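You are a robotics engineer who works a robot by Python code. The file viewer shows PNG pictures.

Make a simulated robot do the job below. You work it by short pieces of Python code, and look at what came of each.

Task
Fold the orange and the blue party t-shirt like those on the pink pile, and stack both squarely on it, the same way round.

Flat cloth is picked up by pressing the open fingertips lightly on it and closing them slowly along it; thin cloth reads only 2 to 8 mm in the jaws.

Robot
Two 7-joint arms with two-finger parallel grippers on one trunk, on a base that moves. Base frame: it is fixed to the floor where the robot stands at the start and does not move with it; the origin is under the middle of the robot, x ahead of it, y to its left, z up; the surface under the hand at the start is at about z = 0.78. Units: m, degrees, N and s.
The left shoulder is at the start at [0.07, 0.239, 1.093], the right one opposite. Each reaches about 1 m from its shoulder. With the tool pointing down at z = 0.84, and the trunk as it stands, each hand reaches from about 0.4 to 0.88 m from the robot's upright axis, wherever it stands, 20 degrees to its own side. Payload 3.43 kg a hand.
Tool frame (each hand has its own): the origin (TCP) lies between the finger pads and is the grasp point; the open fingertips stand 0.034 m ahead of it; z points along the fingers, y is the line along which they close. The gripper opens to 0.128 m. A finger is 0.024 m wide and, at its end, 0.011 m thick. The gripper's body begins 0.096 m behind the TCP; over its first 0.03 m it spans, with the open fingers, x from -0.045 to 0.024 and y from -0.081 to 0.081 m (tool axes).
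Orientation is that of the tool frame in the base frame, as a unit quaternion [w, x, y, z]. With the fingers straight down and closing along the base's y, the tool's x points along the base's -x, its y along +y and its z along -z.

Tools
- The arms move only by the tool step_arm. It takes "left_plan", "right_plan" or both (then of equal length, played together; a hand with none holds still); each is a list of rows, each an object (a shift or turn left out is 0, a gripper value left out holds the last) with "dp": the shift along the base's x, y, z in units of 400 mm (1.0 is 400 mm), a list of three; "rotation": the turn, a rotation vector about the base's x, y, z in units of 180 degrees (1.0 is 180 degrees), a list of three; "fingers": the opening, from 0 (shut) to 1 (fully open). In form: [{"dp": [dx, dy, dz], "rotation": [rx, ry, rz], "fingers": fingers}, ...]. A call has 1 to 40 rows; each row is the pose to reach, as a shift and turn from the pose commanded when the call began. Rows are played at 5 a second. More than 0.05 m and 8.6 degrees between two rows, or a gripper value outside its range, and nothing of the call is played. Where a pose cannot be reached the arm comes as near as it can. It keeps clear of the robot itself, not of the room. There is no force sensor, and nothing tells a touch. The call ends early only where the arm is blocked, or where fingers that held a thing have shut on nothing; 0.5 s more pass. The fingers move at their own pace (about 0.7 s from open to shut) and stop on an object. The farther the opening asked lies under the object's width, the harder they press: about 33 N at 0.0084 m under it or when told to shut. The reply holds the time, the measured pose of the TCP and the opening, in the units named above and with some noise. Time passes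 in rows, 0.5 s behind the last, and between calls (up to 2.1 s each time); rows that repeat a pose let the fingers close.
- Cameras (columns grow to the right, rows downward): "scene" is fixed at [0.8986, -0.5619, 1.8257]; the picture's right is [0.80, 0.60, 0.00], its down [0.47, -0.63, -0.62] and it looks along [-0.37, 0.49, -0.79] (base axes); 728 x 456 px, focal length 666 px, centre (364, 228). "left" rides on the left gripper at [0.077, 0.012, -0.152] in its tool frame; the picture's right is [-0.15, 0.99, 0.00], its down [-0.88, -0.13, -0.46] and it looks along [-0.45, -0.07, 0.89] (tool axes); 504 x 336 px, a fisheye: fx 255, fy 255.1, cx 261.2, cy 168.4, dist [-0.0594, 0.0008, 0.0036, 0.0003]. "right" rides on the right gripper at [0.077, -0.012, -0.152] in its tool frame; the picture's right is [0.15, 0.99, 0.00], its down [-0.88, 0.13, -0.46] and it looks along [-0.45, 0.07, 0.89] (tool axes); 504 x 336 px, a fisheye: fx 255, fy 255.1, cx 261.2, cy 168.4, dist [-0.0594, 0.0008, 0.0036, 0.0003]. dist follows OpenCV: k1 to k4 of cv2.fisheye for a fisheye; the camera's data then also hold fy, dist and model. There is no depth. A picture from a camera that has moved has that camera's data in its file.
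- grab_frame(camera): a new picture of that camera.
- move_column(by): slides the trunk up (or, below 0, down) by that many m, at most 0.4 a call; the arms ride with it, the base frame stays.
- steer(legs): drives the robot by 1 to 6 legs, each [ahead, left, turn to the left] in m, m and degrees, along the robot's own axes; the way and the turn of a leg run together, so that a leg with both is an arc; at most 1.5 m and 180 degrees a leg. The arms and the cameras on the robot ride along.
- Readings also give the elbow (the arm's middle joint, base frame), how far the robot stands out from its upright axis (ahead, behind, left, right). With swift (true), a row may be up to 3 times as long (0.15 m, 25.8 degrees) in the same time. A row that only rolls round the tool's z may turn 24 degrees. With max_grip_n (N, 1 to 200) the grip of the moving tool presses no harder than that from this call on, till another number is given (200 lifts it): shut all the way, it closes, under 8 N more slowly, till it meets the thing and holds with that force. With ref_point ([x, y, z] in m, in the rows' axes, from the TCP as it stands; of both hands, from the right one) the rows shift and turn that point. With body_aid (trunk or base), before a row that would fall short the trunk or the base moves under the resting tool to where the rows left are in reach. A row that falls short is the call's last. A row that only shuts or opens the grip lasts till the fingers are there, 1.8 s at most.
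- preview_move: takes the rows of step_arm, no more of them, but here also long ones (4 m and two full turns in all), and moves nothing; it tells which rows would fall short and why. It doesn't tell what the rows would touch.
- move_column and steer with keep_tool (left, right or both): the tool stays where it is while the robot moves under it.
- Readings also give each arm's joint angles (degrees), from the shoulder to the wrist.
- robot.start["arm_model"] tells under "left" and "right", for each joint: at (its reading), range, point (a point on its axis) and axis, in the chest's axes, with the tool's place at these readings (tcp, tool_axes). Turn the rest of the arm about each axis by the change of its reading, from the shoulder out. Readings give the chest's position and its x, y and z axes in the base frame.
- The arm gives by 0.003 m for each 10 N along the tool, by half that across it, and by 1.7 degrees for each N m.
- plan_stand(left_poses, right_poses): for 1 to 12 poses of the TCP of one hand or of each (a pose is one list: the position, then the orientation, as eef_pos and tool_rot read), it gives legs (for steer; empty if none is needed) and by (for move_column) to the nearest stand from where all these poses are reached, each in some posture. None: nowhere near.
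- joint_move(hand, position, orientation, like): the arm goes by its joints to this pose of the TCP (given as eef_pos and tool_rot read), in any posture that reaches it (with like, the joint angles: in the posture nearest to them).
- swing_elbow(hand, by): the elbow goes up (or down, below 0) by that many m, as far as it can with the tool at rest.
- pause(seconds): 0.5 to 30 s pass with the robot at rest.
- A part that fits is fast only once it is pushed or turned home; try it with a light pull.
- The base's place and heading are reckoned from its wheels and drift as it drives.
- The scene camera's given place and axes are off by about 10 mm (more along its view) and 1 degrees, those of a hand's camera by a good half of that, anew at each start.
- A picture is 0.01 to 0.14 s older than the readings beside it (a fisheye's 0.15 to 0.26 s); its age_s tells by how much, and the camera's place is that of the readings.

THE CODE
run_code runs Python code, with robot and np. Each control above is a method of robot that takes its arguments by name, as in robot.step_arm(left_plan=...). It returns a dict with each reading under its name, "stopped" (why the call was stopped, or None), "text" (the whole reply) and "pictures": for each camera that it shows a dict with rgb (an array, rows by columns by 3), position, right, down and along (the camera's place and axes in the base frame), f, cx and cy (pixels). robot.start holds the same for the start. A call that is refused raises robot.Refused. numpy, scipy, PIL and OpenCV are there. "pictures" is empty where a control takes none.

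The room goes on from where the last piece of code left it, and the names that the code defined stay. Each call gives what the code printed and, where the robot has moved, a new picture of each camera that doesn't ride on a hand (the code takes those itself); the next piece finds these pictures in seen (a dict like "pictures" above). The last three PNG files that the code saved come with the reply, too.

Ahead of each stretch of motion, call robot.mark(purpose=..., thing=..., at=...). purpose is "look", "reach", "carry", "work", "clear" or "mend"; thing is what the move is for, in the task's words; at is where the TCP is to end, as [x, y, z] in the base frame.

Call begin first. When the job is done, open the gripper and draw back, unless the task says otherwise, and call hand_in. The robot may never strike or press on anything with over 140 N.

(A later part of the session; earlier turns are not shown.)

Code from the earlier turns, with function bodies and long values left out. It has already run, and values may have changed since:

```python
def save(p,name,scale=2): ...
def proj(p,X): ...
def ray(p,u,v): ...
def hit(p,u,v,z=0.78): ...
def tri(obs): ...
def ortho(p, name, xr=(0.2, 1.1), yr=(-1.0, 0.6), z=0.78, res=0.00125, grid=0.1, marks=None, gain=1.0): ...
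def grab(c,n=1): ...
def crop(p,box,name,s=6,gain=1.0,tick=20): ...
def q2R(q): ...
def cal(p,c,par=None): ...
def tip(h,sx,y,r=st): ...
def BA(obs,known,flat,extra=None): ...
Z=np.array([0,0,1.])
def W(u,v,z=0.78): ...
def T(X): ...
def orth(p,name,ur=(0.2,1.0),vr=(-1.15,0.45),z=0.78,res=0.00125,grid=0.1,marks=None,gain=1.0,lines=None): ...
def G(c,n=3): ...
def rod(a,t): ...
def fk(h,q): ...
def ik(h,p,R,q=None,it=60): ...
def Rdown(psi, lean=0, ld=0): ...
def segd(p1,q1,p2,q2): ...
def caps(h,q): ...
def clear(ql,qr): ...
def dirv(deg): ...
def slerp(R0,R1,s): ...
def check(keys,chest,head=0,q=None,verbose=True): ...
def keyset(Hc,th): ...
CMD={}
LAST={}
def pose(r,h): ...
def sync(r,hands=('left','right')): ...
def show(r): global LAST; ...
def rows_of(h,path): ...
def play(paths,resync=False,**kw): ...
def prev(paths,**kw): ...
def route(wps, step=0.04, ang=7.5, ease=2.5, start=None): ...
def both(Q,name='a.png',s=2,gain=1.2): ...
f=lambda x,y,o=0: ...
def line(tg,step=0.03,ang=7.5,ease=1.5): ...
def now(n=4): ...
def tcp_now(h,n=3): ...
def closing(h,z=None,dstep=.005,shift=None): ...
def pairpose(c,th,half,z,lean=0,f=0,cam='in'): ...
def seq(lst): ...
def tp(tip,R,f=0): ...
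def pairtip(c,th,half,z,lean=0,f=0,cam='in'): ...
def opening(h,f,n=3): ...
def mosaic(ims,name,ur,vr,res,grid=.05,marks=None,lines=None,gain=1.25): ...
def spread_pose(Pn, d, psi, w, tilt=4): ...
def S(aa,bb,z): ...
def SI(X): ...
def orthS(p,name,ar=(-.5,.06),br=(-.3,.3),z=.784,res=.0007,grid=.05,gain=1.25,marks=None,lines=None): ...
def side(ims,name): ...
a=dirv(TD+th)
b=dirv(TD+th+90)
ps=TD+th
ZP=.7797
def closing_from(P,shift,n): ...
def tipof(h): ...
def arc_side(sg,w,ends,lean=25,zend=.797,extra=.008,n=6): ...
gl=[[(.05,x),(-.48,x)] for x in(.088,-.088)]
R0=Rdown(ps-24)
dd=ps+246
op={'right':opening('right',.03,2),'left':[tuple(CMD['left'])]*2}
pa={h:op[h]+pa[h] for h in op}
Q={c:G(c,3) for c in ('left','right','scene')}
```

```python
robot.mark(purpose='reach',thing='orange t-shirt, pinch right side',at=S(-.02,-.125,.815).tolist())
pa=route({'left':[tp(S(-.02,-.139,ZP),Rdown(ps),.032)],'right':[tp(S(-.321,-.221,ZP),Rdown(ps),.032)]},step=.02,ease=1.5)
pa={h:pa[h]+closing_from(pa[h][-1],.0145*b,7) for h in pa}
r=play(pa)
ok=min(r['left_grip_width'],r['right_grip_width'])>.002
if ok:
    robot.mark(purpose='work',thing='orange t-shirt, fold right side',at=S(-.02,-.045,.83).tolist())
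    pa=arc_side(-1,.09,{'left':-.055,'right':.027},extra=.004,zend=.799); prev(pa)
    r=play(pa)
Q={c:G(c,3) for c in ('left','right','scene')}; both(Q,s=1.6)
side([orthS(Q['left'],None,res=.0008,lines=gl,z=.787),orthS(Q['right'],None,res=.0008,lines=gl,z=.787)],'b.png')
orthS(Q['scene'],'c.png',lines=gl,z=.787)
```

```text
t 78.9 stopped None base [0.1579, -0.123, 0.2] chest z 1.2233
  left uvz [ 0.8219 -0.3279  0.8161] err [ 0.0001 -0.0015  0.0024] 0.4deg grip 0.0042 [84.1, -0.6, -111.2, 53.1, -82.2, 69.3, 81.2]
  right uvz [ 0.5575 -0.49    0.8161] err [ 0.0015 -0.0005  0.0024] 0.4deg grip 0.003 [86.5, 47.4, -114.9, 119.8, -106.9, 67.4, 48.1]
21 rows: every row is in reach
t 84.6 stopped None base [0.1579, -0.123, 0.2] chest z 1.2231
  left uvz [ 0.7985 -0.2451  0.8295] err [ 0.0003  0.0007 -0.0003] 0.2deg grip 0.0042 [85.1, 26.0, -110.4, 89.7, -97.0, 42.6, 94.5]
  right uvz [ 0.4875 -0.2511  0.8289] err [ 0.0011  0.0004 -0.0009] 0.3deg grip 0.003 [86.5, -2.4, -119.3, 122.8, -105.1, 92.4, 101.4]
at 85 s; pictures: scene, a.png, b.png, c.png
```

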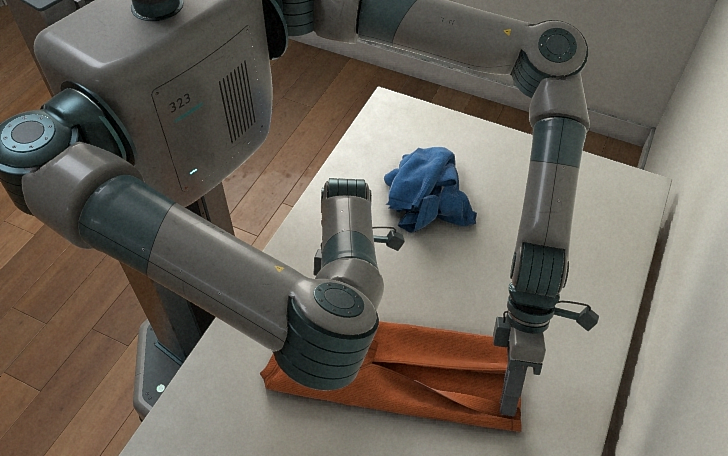

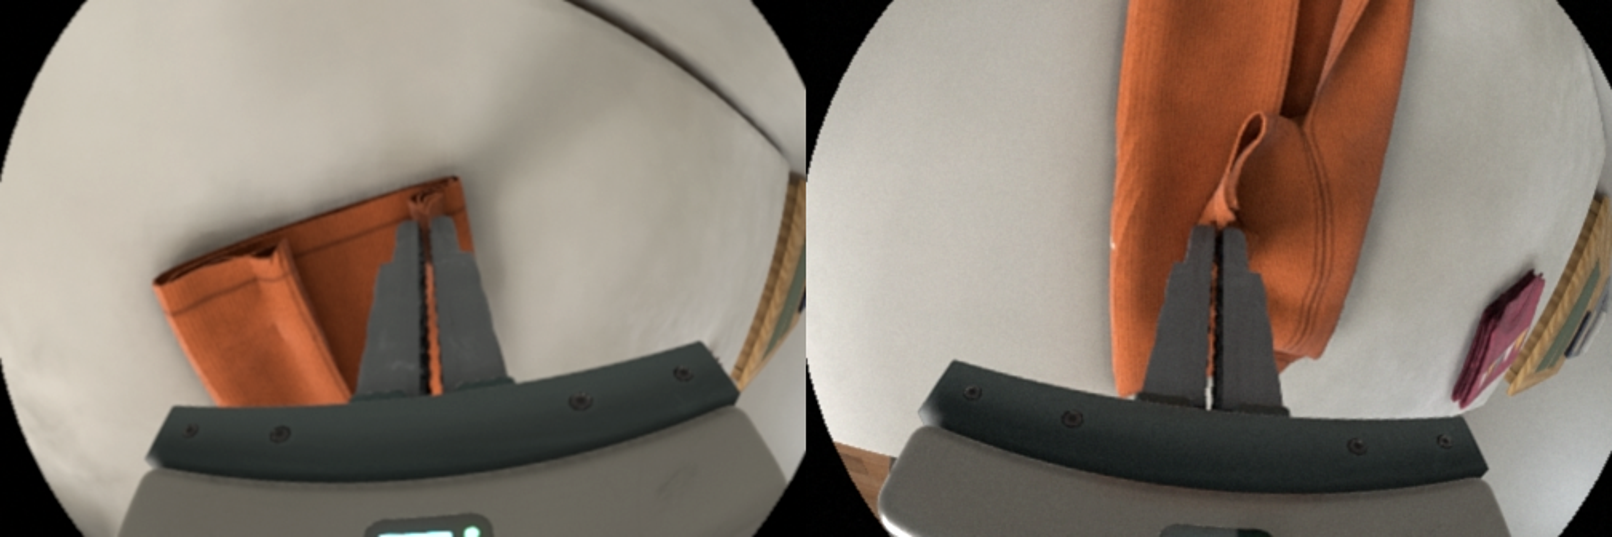

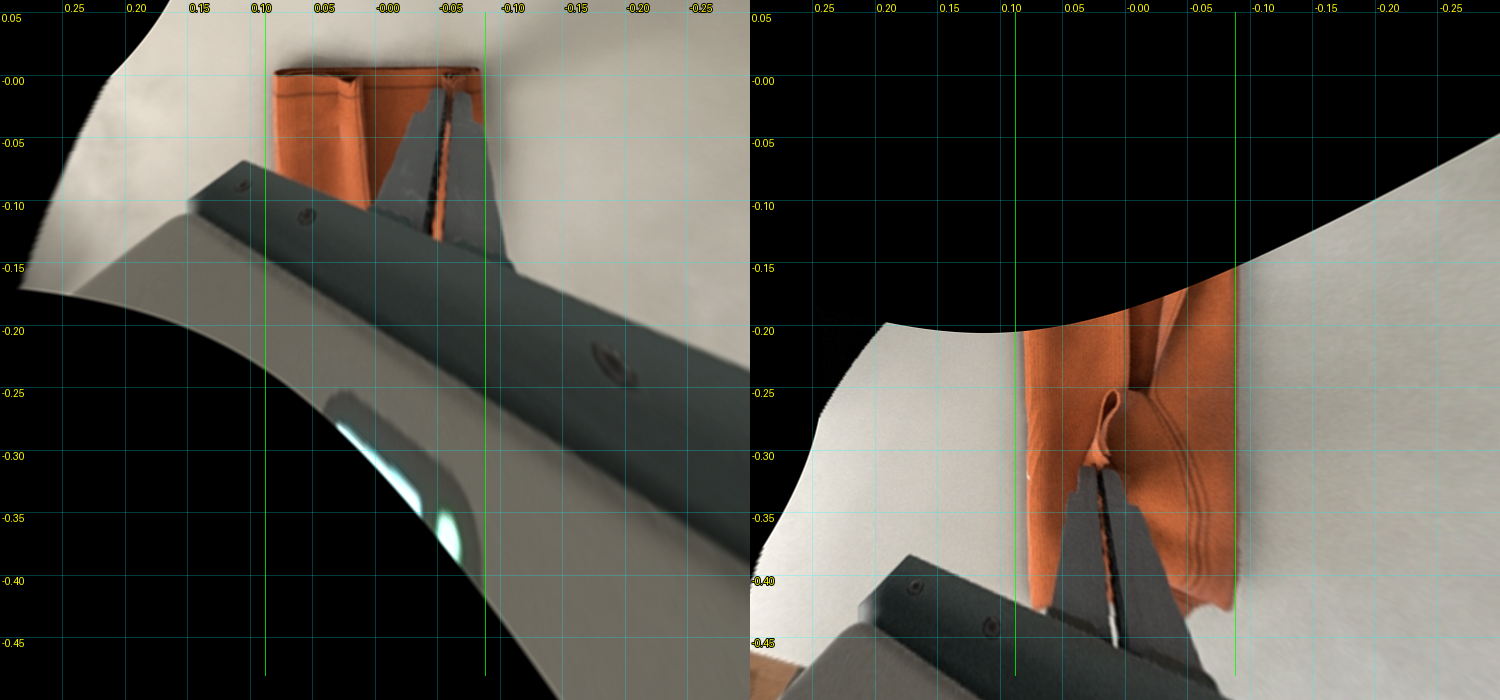

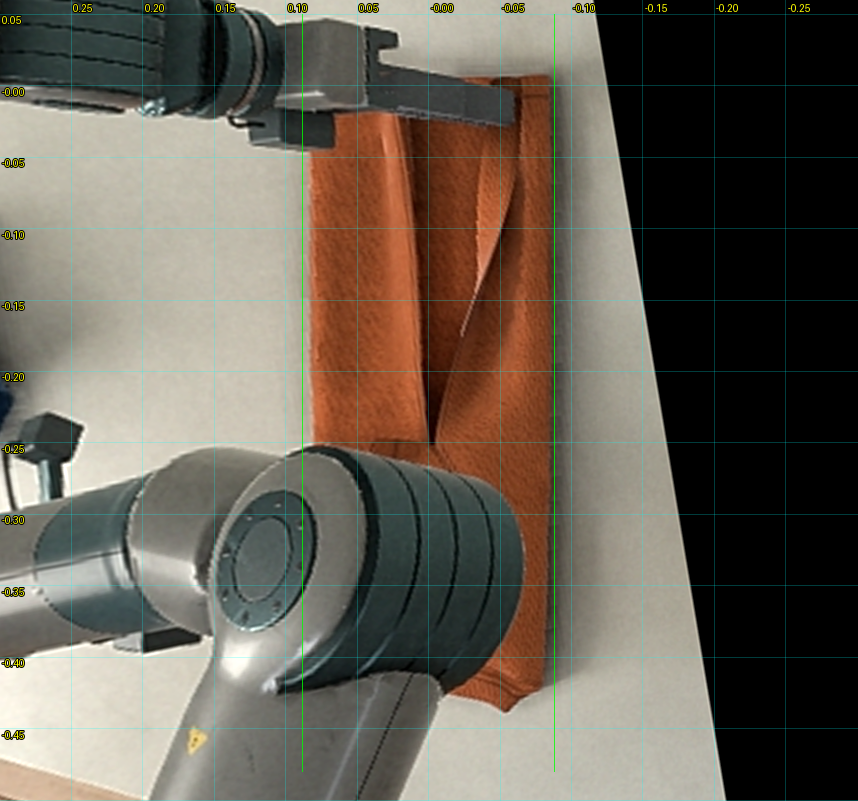

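```python
def curq(): return {h:np.radians(LAST[h+'_joint angles']) for h in('left','right')}
def halfkeys():
    K=[]
    for nm,aa,z,ln in(('hover',-.41,.93,0),('pinch',-.41,.782,0),('up',-.33,.90,5),('mid',-.2,.93,10),('end',-.03,.80,20)):
        K.append((nm,tp(S(aa,.063,z),Rdown(ps+90,ln,ps))[:2],tp(S(aa,-.063,z),Rdown(ps-90,ln,ps))[:2]))
    return K
for back,cz in((.72,1.223),(.74,1.223),(.72,1.15)):
    c=S(-back,0,cz); print(back,cz,T(c),c); check(halfkeys(),c,ps,curq())
```

```text
0.72 1.223 [ 0.115  -0.4033  1.223 ] [ 0.1937 -0.3719  1.223 ]
hover      [0.12 0.12] [0.129 0.133] [  44   30  -52  140 -108  113  170] [  44   30  -52  141 -108  113  170]
pinch      [0.049 0.049] [0.076 0.121] [  28   26  -62  136 -136  113  170] [  28   26  -62  136 -136  113  170]
up         [0.066 0.066] [0.072 0.204] [  53   25  -59  125 -104  113  170] [  53   26  -59  125 -104  113  170]
mid        [0. 0.] [0.016 0.309] [ 68  20 -64 103 -97 113 169] [ 68  21 -64 103 -97 113 169]
end        [0. 0.] [0.016 0.284] [  72   -1  -71   29 -105  101  119] [  72   -1  -71   29 -105  101  119]
0.74 1.223 [ 0.0958 -0.4089  1.223 ] [ 0.1761 -0.3813  1.223 ]
hover      [0.111 0.111] [0.117 0.151] [  47   29  -54  137 -107  113  170] [  47   29  -54  137 -107  113  170]
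pinch      [0.043 0.042] [0.069 0.138] [  31   25  -62  134 -134  113  170] [  31   25  -62  134 -134  113  170]
up         [0.056 0.055] [0.064 0.219] [  55   25  -60  122 -104  113  170] [  55   25  -60  122 -104  113  170]
mid        [0. 0.] [0.016 0.314] [ 69  20 -64  99 -98 113 165] [ 69  20 -64  99 -98 113 165]
end        [0.009 0.009] [0.021 0.275] [  76  -12  -72    4 -107   97  105] [  76  -12  -72    4 -107   97  105]
0.72 1.15 [ 0.115  -0.4033  1.15  ] [ 0.1937 -0.3719  1.15  ]
hover      [0.147 0.013] [0.1   0.085] [ 58  30 -51 137 -92 113 170] [ 152   -6 -141  142  -44   19  170]
pinch      [0.086 0.082] [0.063 0.062] [  35   28  -57  140 -123  113  170] [ 145  -21 -145  142  -41    4  170]
up         [0.088 0.   ] [0.066 0.168] [ 64  26 -59 122 -92 113 170] [ 139    1 -144  130  -47   28  163]
mid        [0. 0.] [0.016 0.277] [ 89  24 -83 103 -79  99 170] [ 129    9 -139  103  -39   55  144]
end        [0. 0.] [0.016 0.3  ] [ 82   3 -88  38 -84 101 126] [  95   -3 -139   39  -36   84  117]
at 85 s; pictures: none, as the robot has not moved
```

```python
def Rpair(h,fw=0,out=6):
    R=Rdown(ps-90,out,ps+(90 if h=='left' else -90))
    return rod(np.cross(Z,a),np.radians(fw))@R
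K=[(nm,tp(S(aa,.067,z),Rpair('left',ln))[:2],tp(S(aa,-.067,z),Rpair('right',ln))[:2]) for nm,aa,z,ln in(('hover',-.41,.84,0),('pinch',-.41,.782,0),('up',-.33,.88,3),('mid',-.2,.9,6),('end',-.023,.81,13))]
check(K,np.array(LAST['chest position']),0.2,curq())
robot.mark(purpose='reach',thing='orange t-shirt, shoulders',at=S(-.41,.067,.87).tolist())
op={h:opening(h,.03,2) for h in CMD}
pa=route({'left':[tp(S(-.02,-.025,.803),Rdown(ps,20,ps+90),.032),tp(S(-.06,.02,.85),Rdown(ps-15,10,ps+90),.034),tp(S(-.27,.09,.87),Rdown(ps-65,6,ps+90),.034),tp(S(-.41,.067,.84),Rpair('left'),.034)],
          'right':[tp(S(-.321,.058,.806),Rdown(ps,20,ps+90),.032),tp(S(-.34,.04,.85),Rdown(ps-15,10,ps+90),.034),tp(S(-.40,-.07,.86),Rdown(ps-75,4,ps-90),.034),tp(S(-.41,-.067,.84),Rpair('right'),.034)]},step=.035,ang=8,start={h:op[h][-1] for h in op})
pa={h:op[h]+pa[h] for h in op}; prev(pa)
```

```text
hover      [0.    0.008] [0.026 0.046] [  96   -4 -119  138 -115   66   85] [  82   45 -107  142 -108   75  162]
pinch      [0. 0.] [0.022 0.067] [  89   -5 -125  134 -123   65   85] [  75   44 -111  140 -119   73  162]
up         [0. 0.] [0.022 0.112] [ 105    9 -120  135 -104   55   65] [  88   38 -102  131  -94   77  155]
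mid        [0. 0.] [0.022 0.234] [ 108   23 -123  122  -85   52   30] [ 90  26 -99 105 -84  80 140]
end        [0. 0.] [0.022 0.291] [  93   27 -120   84  -68   58  -15] [  80   -3 -100   39  -79   88  105]
20 rows: every row is in reach
at 85 s; pictures: scene
```

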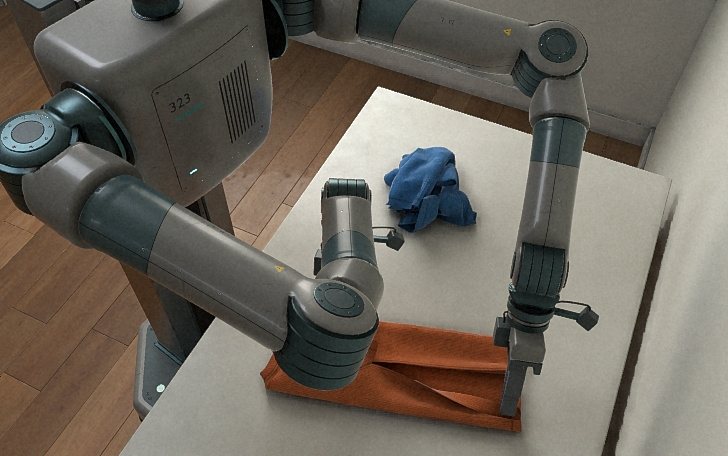

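```python
r=play(pa)
Q={c:G(c,3) for c in ('left','right','scene')}; both(Q,s=1.6)
side([orthS(Q['left'],None,br=(-.2,.2),res=.0006,lines=gl,z=.787),orthS(Q['right'],None,br=(-.2,.2),res=.0006,lines=gl,z=.787)],'b.png')
orthS(Q['scene'],'c.png',lines=gl,z=.787)
```

```text
t 99.6 stopped None base [0.1579, -0.123, 0.2] chest z 1.223
  left uvz [ 0.3934 -0.2484  0.8729] err [ 0.0007  0.0002 -0.0009] 0.3deg grip 0.033 [93.7, -2.5, -117.0, 138.8, -115.2, 69.0, 83.7]
  right uvz [ 0.433  -0.3836  0.8731] err [ 0.0007  0.0004 -0.0007] 0.3deg grip 0.033 [79.7, 44.7, -104.0, 144.3, -110.2, 78.2, 163.6]
at 100 s; pictures: scene, a.png, b.png, c.png
```

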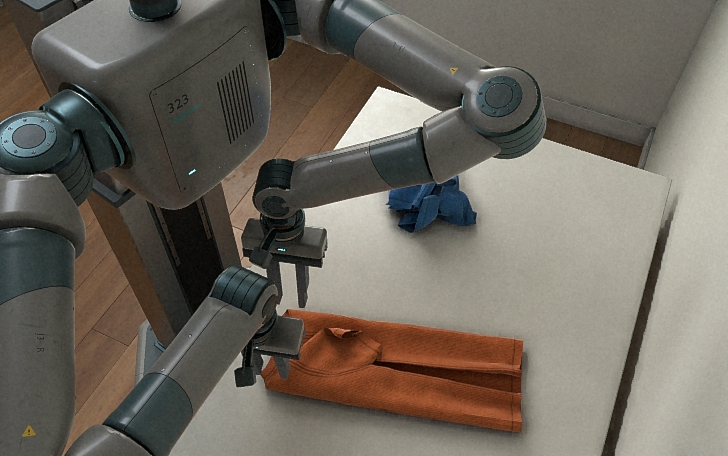

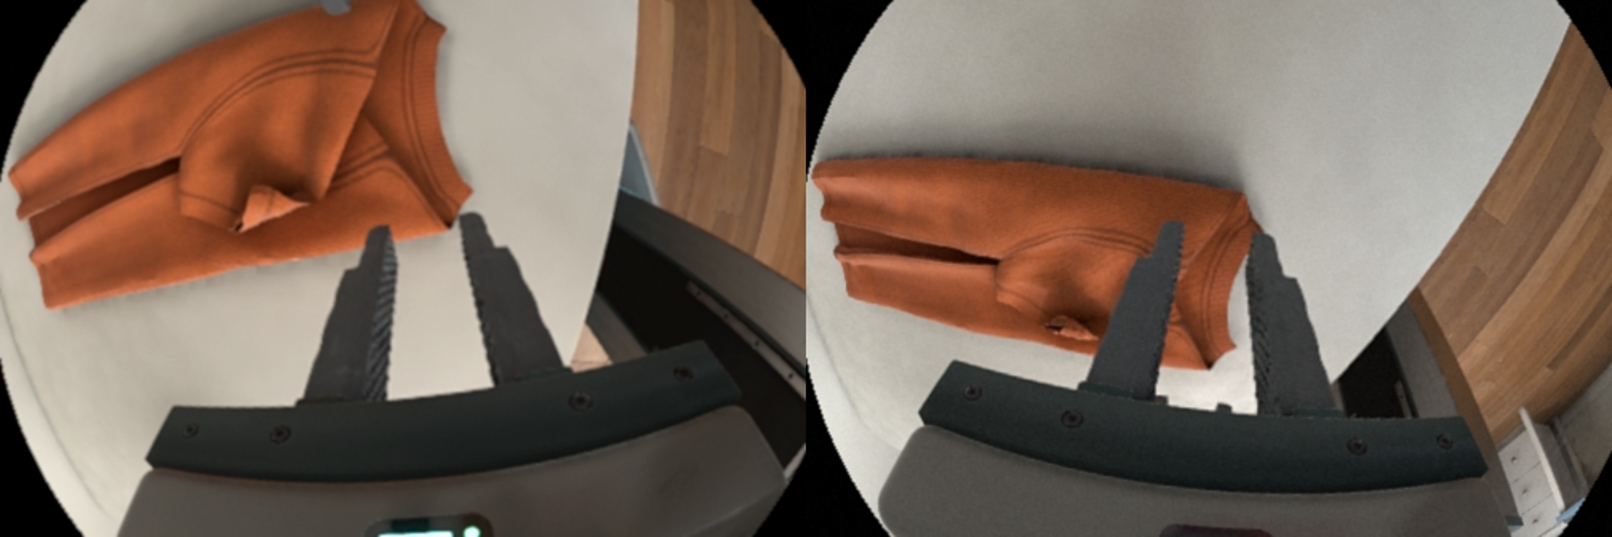

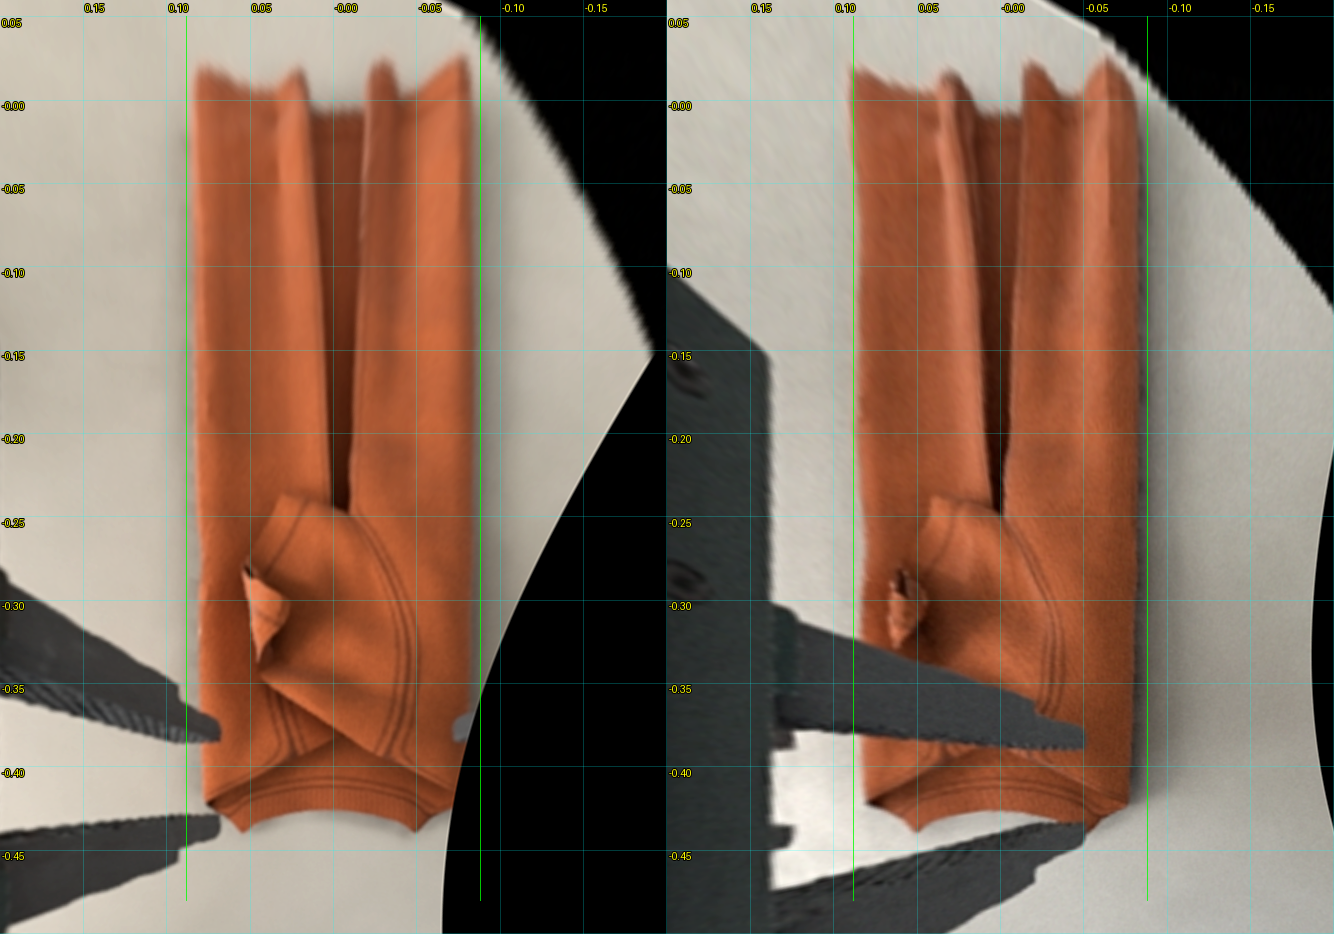

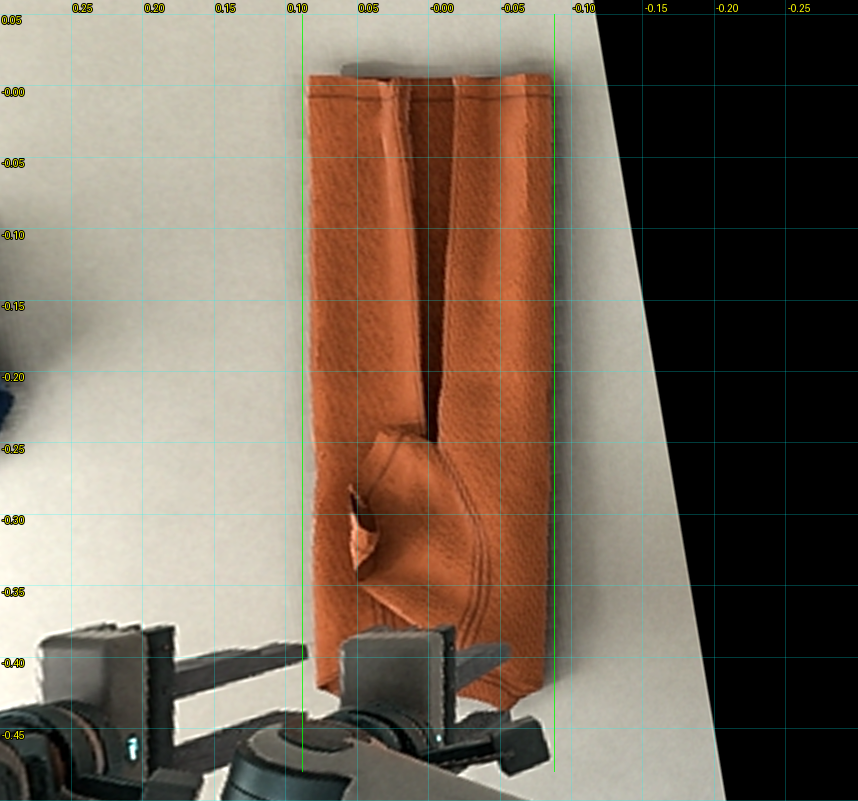

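```python
robot.mark(purpose='reach',thing='orange t-shirt, pinch shoulders',at=S(-.393,.067,.816).tolist())
bb={'left':.0635,'right':-.0655}
pa=route({h:[tp(S(-.4085,bb[h],.7822),Rpair(h,0,7),.034)] for h in bb},step=.02,ease=1.5)
pa={h:pa[h]+closing_from(pa[h][-1],.0145*a,7) for h in pa}
prev(pa); r=play(pa)
Q={c:G(c,2) for c in ('left','right')}; both(Q,s=1.6)
```

```text
14 rows: every row is in reach
t 102.6 stopped None base [0.1578, -0.123, 0.2] chest z 1.2243
  left uvz [ 0.408  -0.2472  0.8183] err [-0.0009 -0.0003  0.0024] 0.3deg grip 0.0033 [87.9, -0.5, -123.5, 134.4, -124.0, 67.2, 81.2]
  right uvz [ 0.4474 -0.3782  0.8189] err [-0.      0.0004  0.003 ] 0.2deg grip 0.0057 [74.1, 43.4, -106.6, 137.3, -115.9, 74.1, 159.4]
at 103 s; pictures: scene, a.png
```

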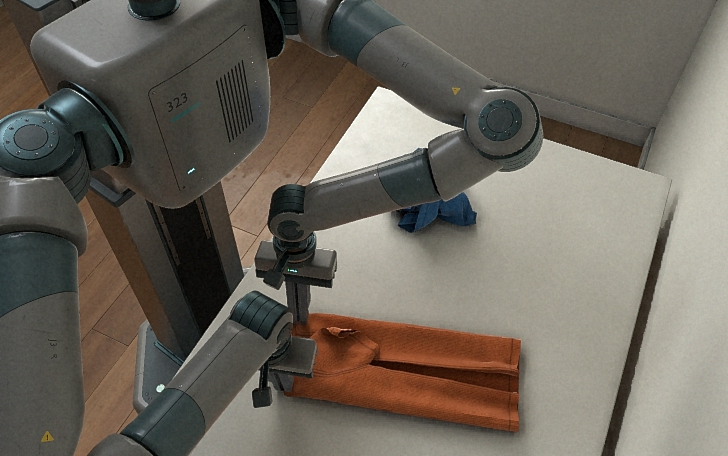

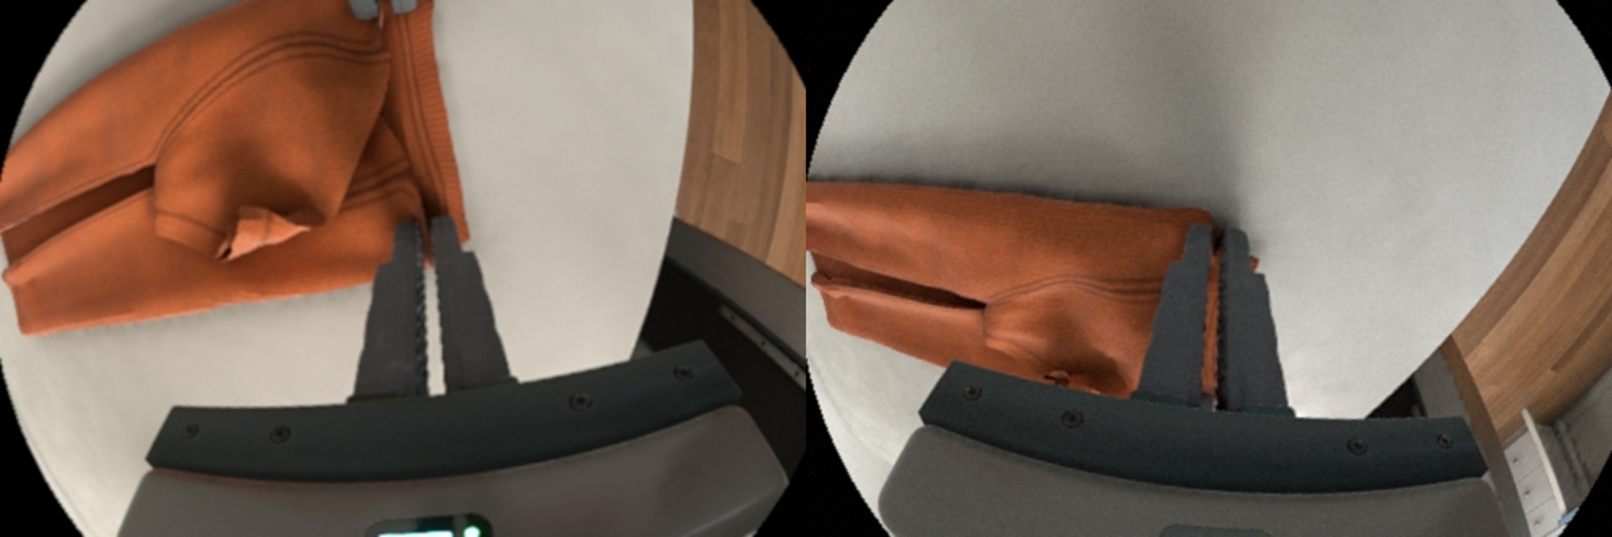

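```python
robot.mark(purpose='work',thing='orange t-shirt, fold in half',at=S(-.02,.067,.84).tolist())
def hk(aa,z,fw): return {h:tp(S(aa,bb[h],z),Rpair(h,fw,7),0) for h in bb}
pa=route(seq([hk(-.385,.83,0),hk(-.345,.875,2),hk(-.28,.905,4)]),step=.025); prev(pa)
r=play(pa)
Q={c:G(c,2) for c in ('left','right')}; both(Q,s=1.6)
```

```text
10 rows: every row is in reach
t 105.2 stopped None base [0.1579, -0.123, 0.2] chest z 1.2247
  left uvz [ 0.5214 -0.2132  0.9386] err [ 0.0008  0.001  -0.0001] 0.3deg grip 0.003 [105.8, 18.1, -117.0, 132.8, -97.4, 56.5, 51.8]
  right uvz [ 0.5598 -0.3455  0.9385] err [ 0.0006  0.0005 -0.0002] 0.2deg grip 0.0051 [88.6, 34.2, -96.9, 122.3, -88.6, 79.9, 149.9]
at 106 s; pictures: scene, a.png
```

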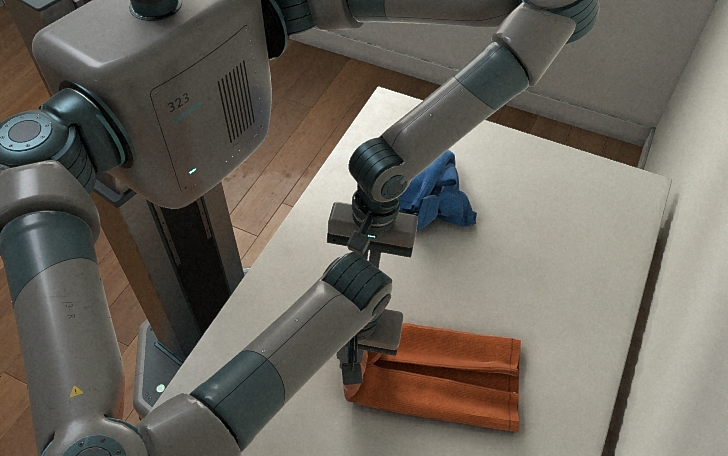

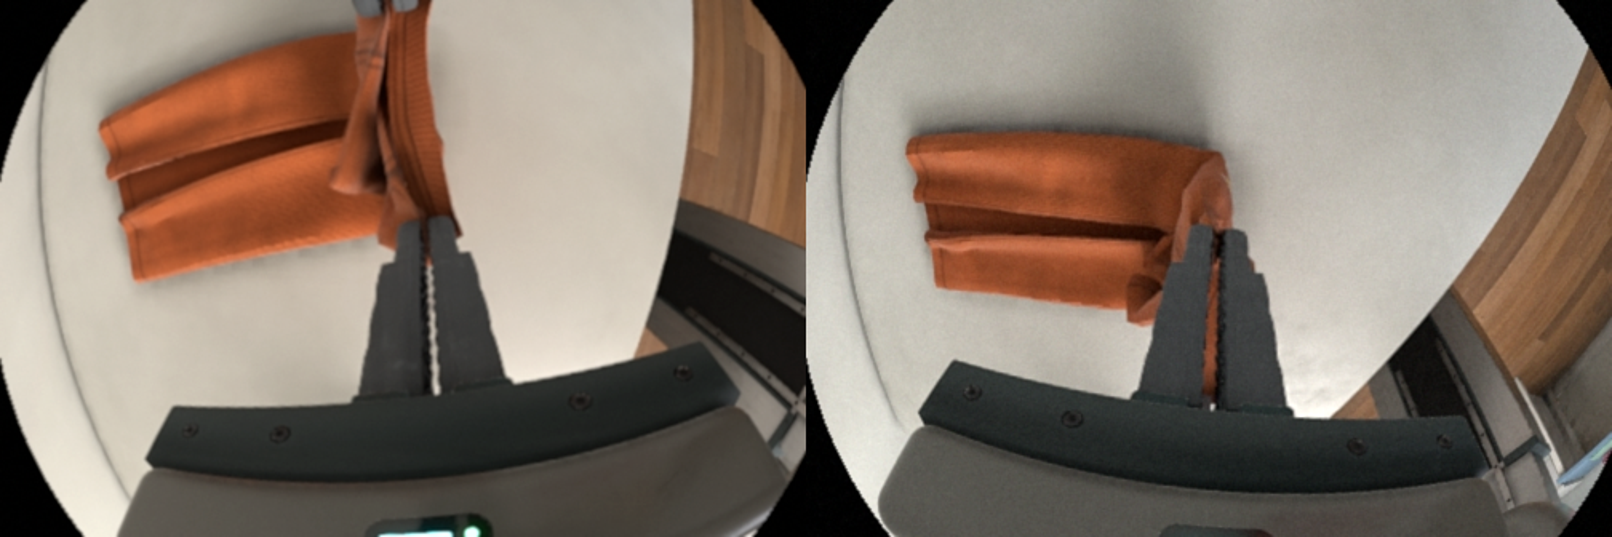

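```python
pa=route(seq([hk(-.19,.90,7),hk(-.10,.872,10),hk(-.045,.838,12),hk(-.024,.805,14)]),step=.025); prev(pa)
r=play(pa)
Q={c:G(c,3) for c in ('left','right','scene')}; both(Q,s=1.6)
side([orthS(Q['left'],None,ar=(-.3,.08),br=(-.15,.15),res=.0005,lines=gl,z=.795),orthS(Q['right'],None,ar=(-.3,.08),br=(-.15,.15),res=.0005,lines=gl,z=.795)],'b.png')
```

```text
15 rows: every row is in reach
t 109.9 stopped None base [0.1579, -0.123, 0.2] chest z 1.2238
  left uvz [ 0.7724 -0.1402  0.8373] err [ 0.0005  0.0005 -0.0004] 0.2deg grip 0.003 [90.1, 29.3, -115.4, 84.8, -70.9, 60.5, -14.1]
  right uvz [ 0.8116 -0.2723  0.8368] err [ 0.0012  0.0002 -0.0009] 0.3deg grip 0.0051 [79.5, -3.9, -97.9, 37.7, -80.6, 88.8, 104.0]
at 110 s; pictures: scene, a.png, b.png
```

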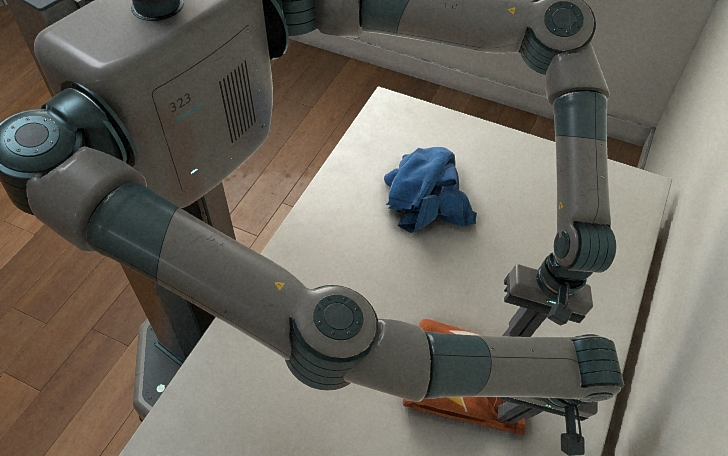

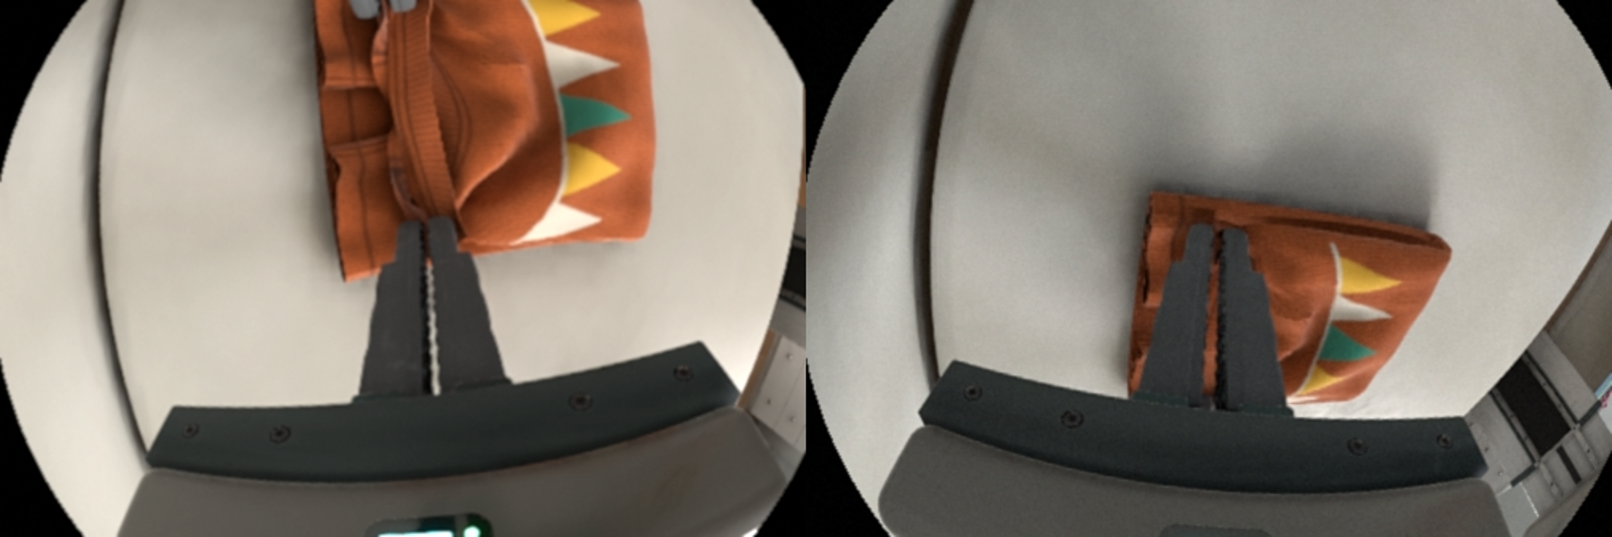

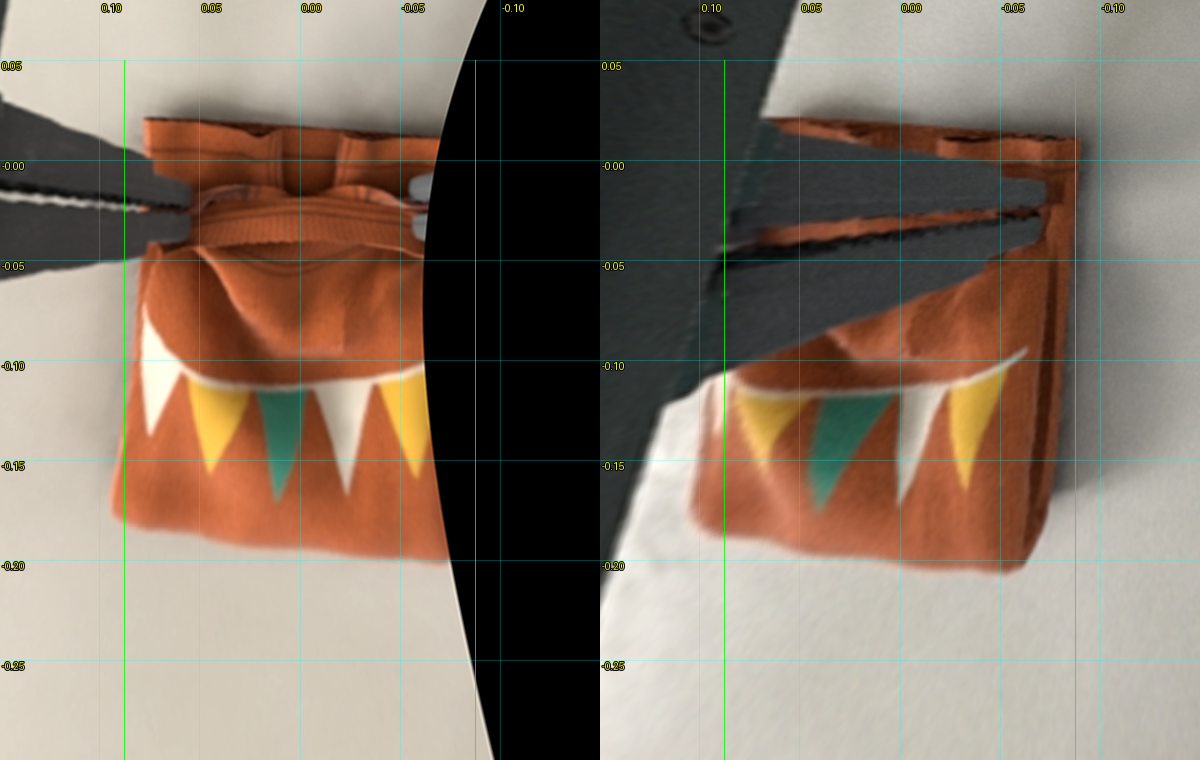

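```python
robot.mark(purpose='clear',thing='orange t-shirt',at=S(-.04,.06,.87).tolist())
def hk2(aa,z,fw,f,db=0): return {h:tp(S(aa,bb[h]+db,z),Rpair(h,fw,7),f) for h in bb}
p1=[hk2(-.018,.805,14,0,-.002),hk2(-.014,.805,14,.015,-.004),hk2(-.010,.805,14,.03,-.004)]
pa=route(seq([hk2(.012,.812,12,.032,-.004),hk2(.005,.845,6,.03,-.004),hk2(-.04,.85,0,.02,-.004)]),step=.025,start=p1[-1])
pa={h:[k[h] for k in p1]+pa[h] for h in pa}; prev(pa)
r=play(pa)
Q={c:G(c,3) for c in ('left','right','scene')}; both(Q,s=1.6)
side([orthS(Q[h],None,ar=(-.3,.08),br=(-.15,.15),res=.0005,lines=gl,z=.80) for h in('left','right')],'b.png')
```

```text
10 rows: right hand would fall short: row 5 (row 5: the arm is stretched; short by 0.013 m and 1.0 degrees; another posture of the arm reaches the last pose; with body_aid the robot looks for a place from which the rows are in reach)
t 111.8 stopped None base [0.1579, -0.123, 0.2] chest z 1.2232
  left uvz [ 0.8059 -0.1348  0.8423] err [ 0.0561  0.0165 -0.0414] 12.6deg grip 0.03 [89.8, 28.3, -114.2, 78.8, -69.9, 62.5, -18.8]
  right uvz [ 0.8363 -0.2694  0.8379] err [ 0.048   0.0137 -0.0458] 13.4deg grip 0.0303 [78.9, -15.8, -103.8, 10.7, -74.8, 90.8, 89.0]
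at 112 s; pictures: scene, a.png, b.png
```

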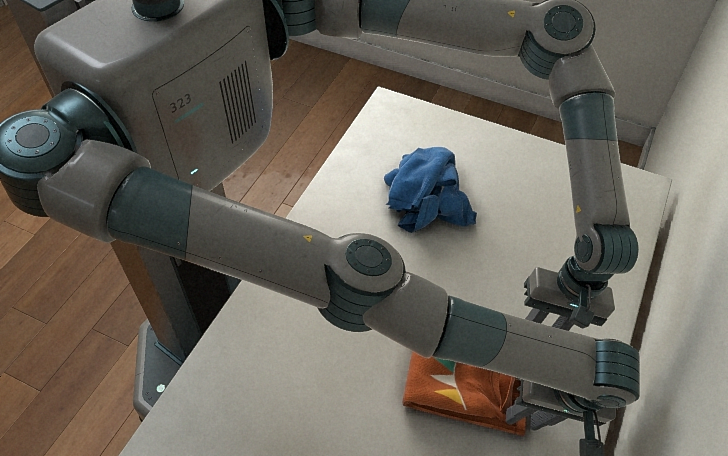

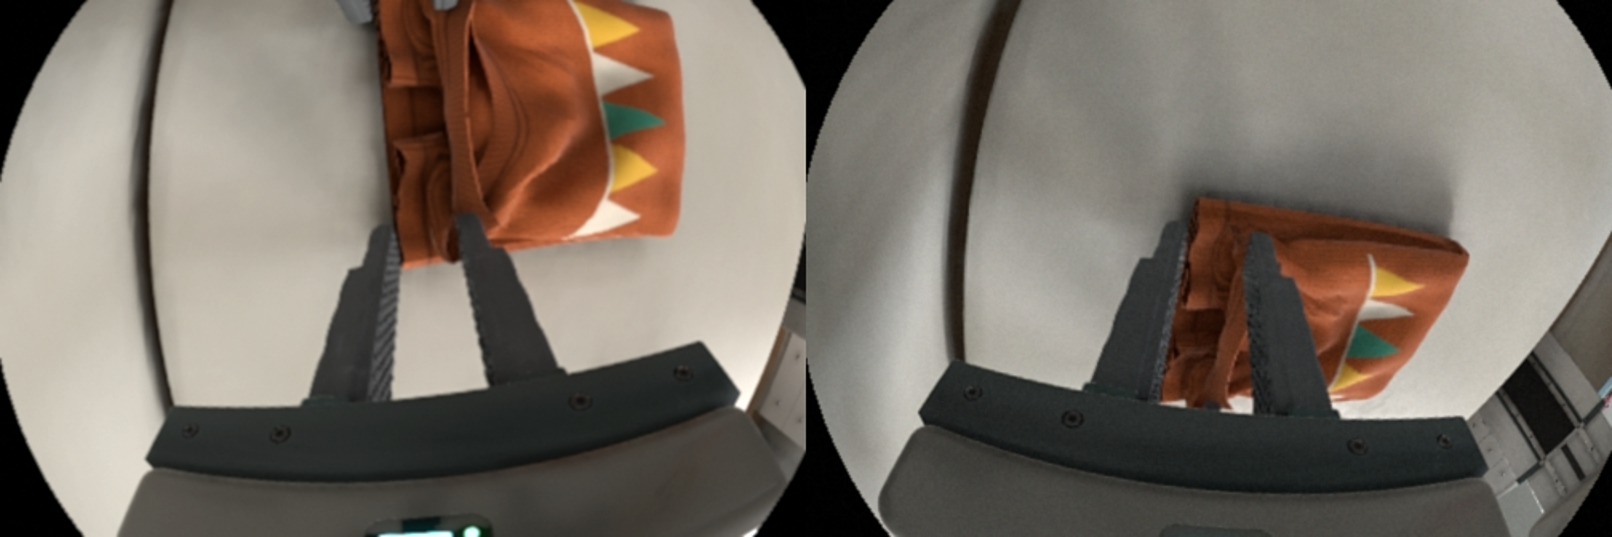

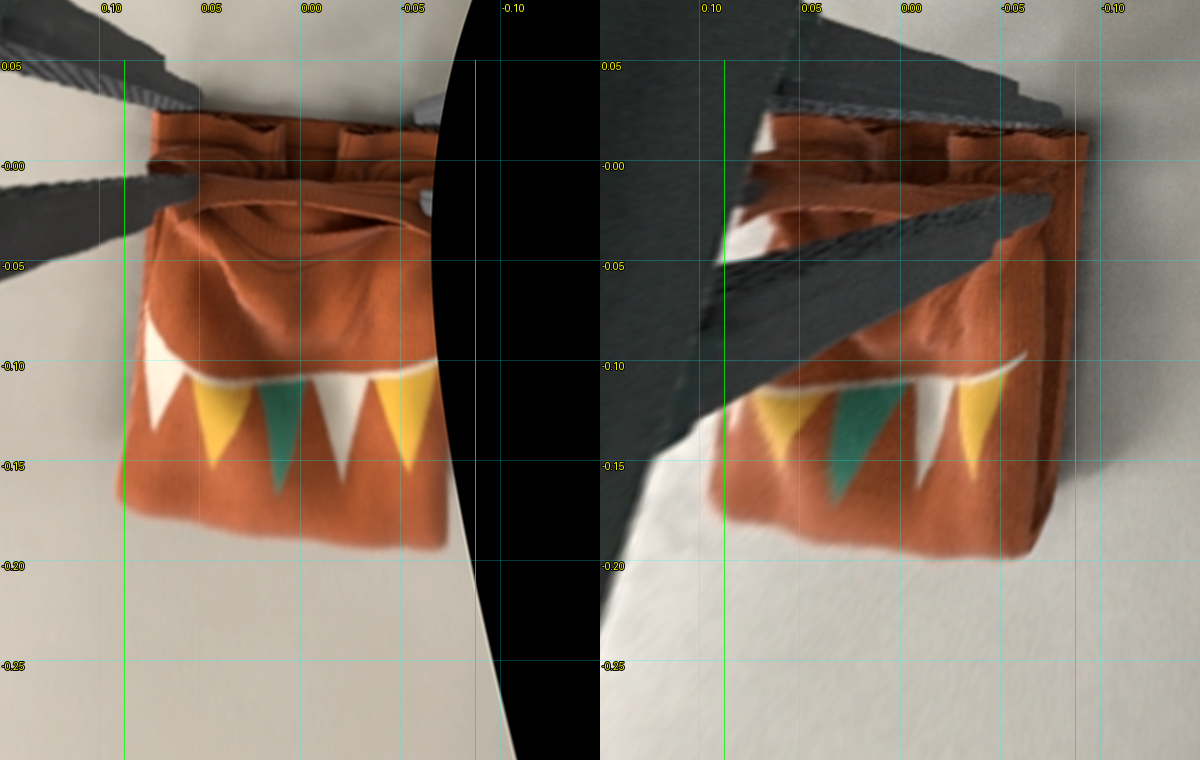

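```python
sync(r)
def play(paths,resync=False,**kw):
    n=max(len(v) for v in paths.values()); paths={h:list(v)+[v[-1]]*(n-len(v)) for h,v in paths.items()}
    nc=-(-n//40); m=-(-n//nc); short=False
    for i in range(0,n,m):
        r=robot.step_arm(**{h+'_plan':rows_of(h,v[i:i+m]) for h,v in paths.items()},**kw)
        for h,v in paths.items(): CMD[h]=list(v[i:i+m][-1])
        short=any(np.linalg.norm(pose(r,h)[0]-CMD[h][0])>.012 for h in paths)
        if r['stopped'] or short: print('ENDED EARLY',r['text']); break
    show(r)
    if resync or r['stopped'] or short: sync(r,paths.keys())
    return r
def prev(paths,**kw):
    n=max(len(v) for v in paths.values()); idx=np.unique(np.linspace(0,n-1,min(n,40)).round().astype(int))
    t=robot.preview_move(**{h+'_plan':rows_of(h,[v[min(i,len(v)-1)] for i in idx]) for h,v in paths.items()},**kw)['text']
    print(n,'rows:',t); return t.startswith('every row')
def go(paths,**kw):
    if not prev(paths): raise RuntimeError('not in reach')
    return play(paths,**kw)
def wipe(h,Pn,w,tilt=6):
    R=Rpair(h,-tilt,7); yd=R[:,1]*np.sign(R[:,1]@a); return tp(Pn+yd*w/2,R,w)
b2={'left':.058,'right':-.068}
robot.mark(purpose='mend',thing='orange t-shirt, smooth the collar',at=S(-.02,.06,.83).tolist())
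pa=route({h:[tp(S(.0,b2[h],.85),Rpair(h,6,7),.028),wipe(h,S(-.058,b2[h],.84),.015),wipe(h,S(-.062,b2[h],.7905),.013)] for h in b2},step=.025)
pa={h:pa[h]+[wipe(h,S(-.062,b2[h],.7905),w) for w in np.arange(.02,.098,.007)] for h in pa}
r=go(pa)
Q={c:G(c,3) for c in ('left','right','scene')}; both(Q,s=1.6)
side([orthS(Q[h],None,ar=(-.3,.08),br=(-.15,.15),res=.0005,lines=gl,z=.80) for h in('left','right')],'b.png')
```

```text
21 rows: every row is in reach
t 117.0 stopped None base [0.1579, -0.123, 0.2] chest z 1.2236
  left uvz [ 0.7714 -0.1472  0.8298] err [-0.0007 -0.0008  0.0007] 0.3deg grip 0.0966 [96.5, 26.0, -125.7, 99.2, -98.5, 51.2, 14.4]
  right uvz [ 0.8056 -0.2765  0.8307] err [-0.0041 -0.0012  0.0016] 0.1deg grip 0.0972 [80.1, 11.6, -98.5, 71.2, -93.3, 67.9, 121.9]
at 117 s; pictures: scene, a.png, b.png
```

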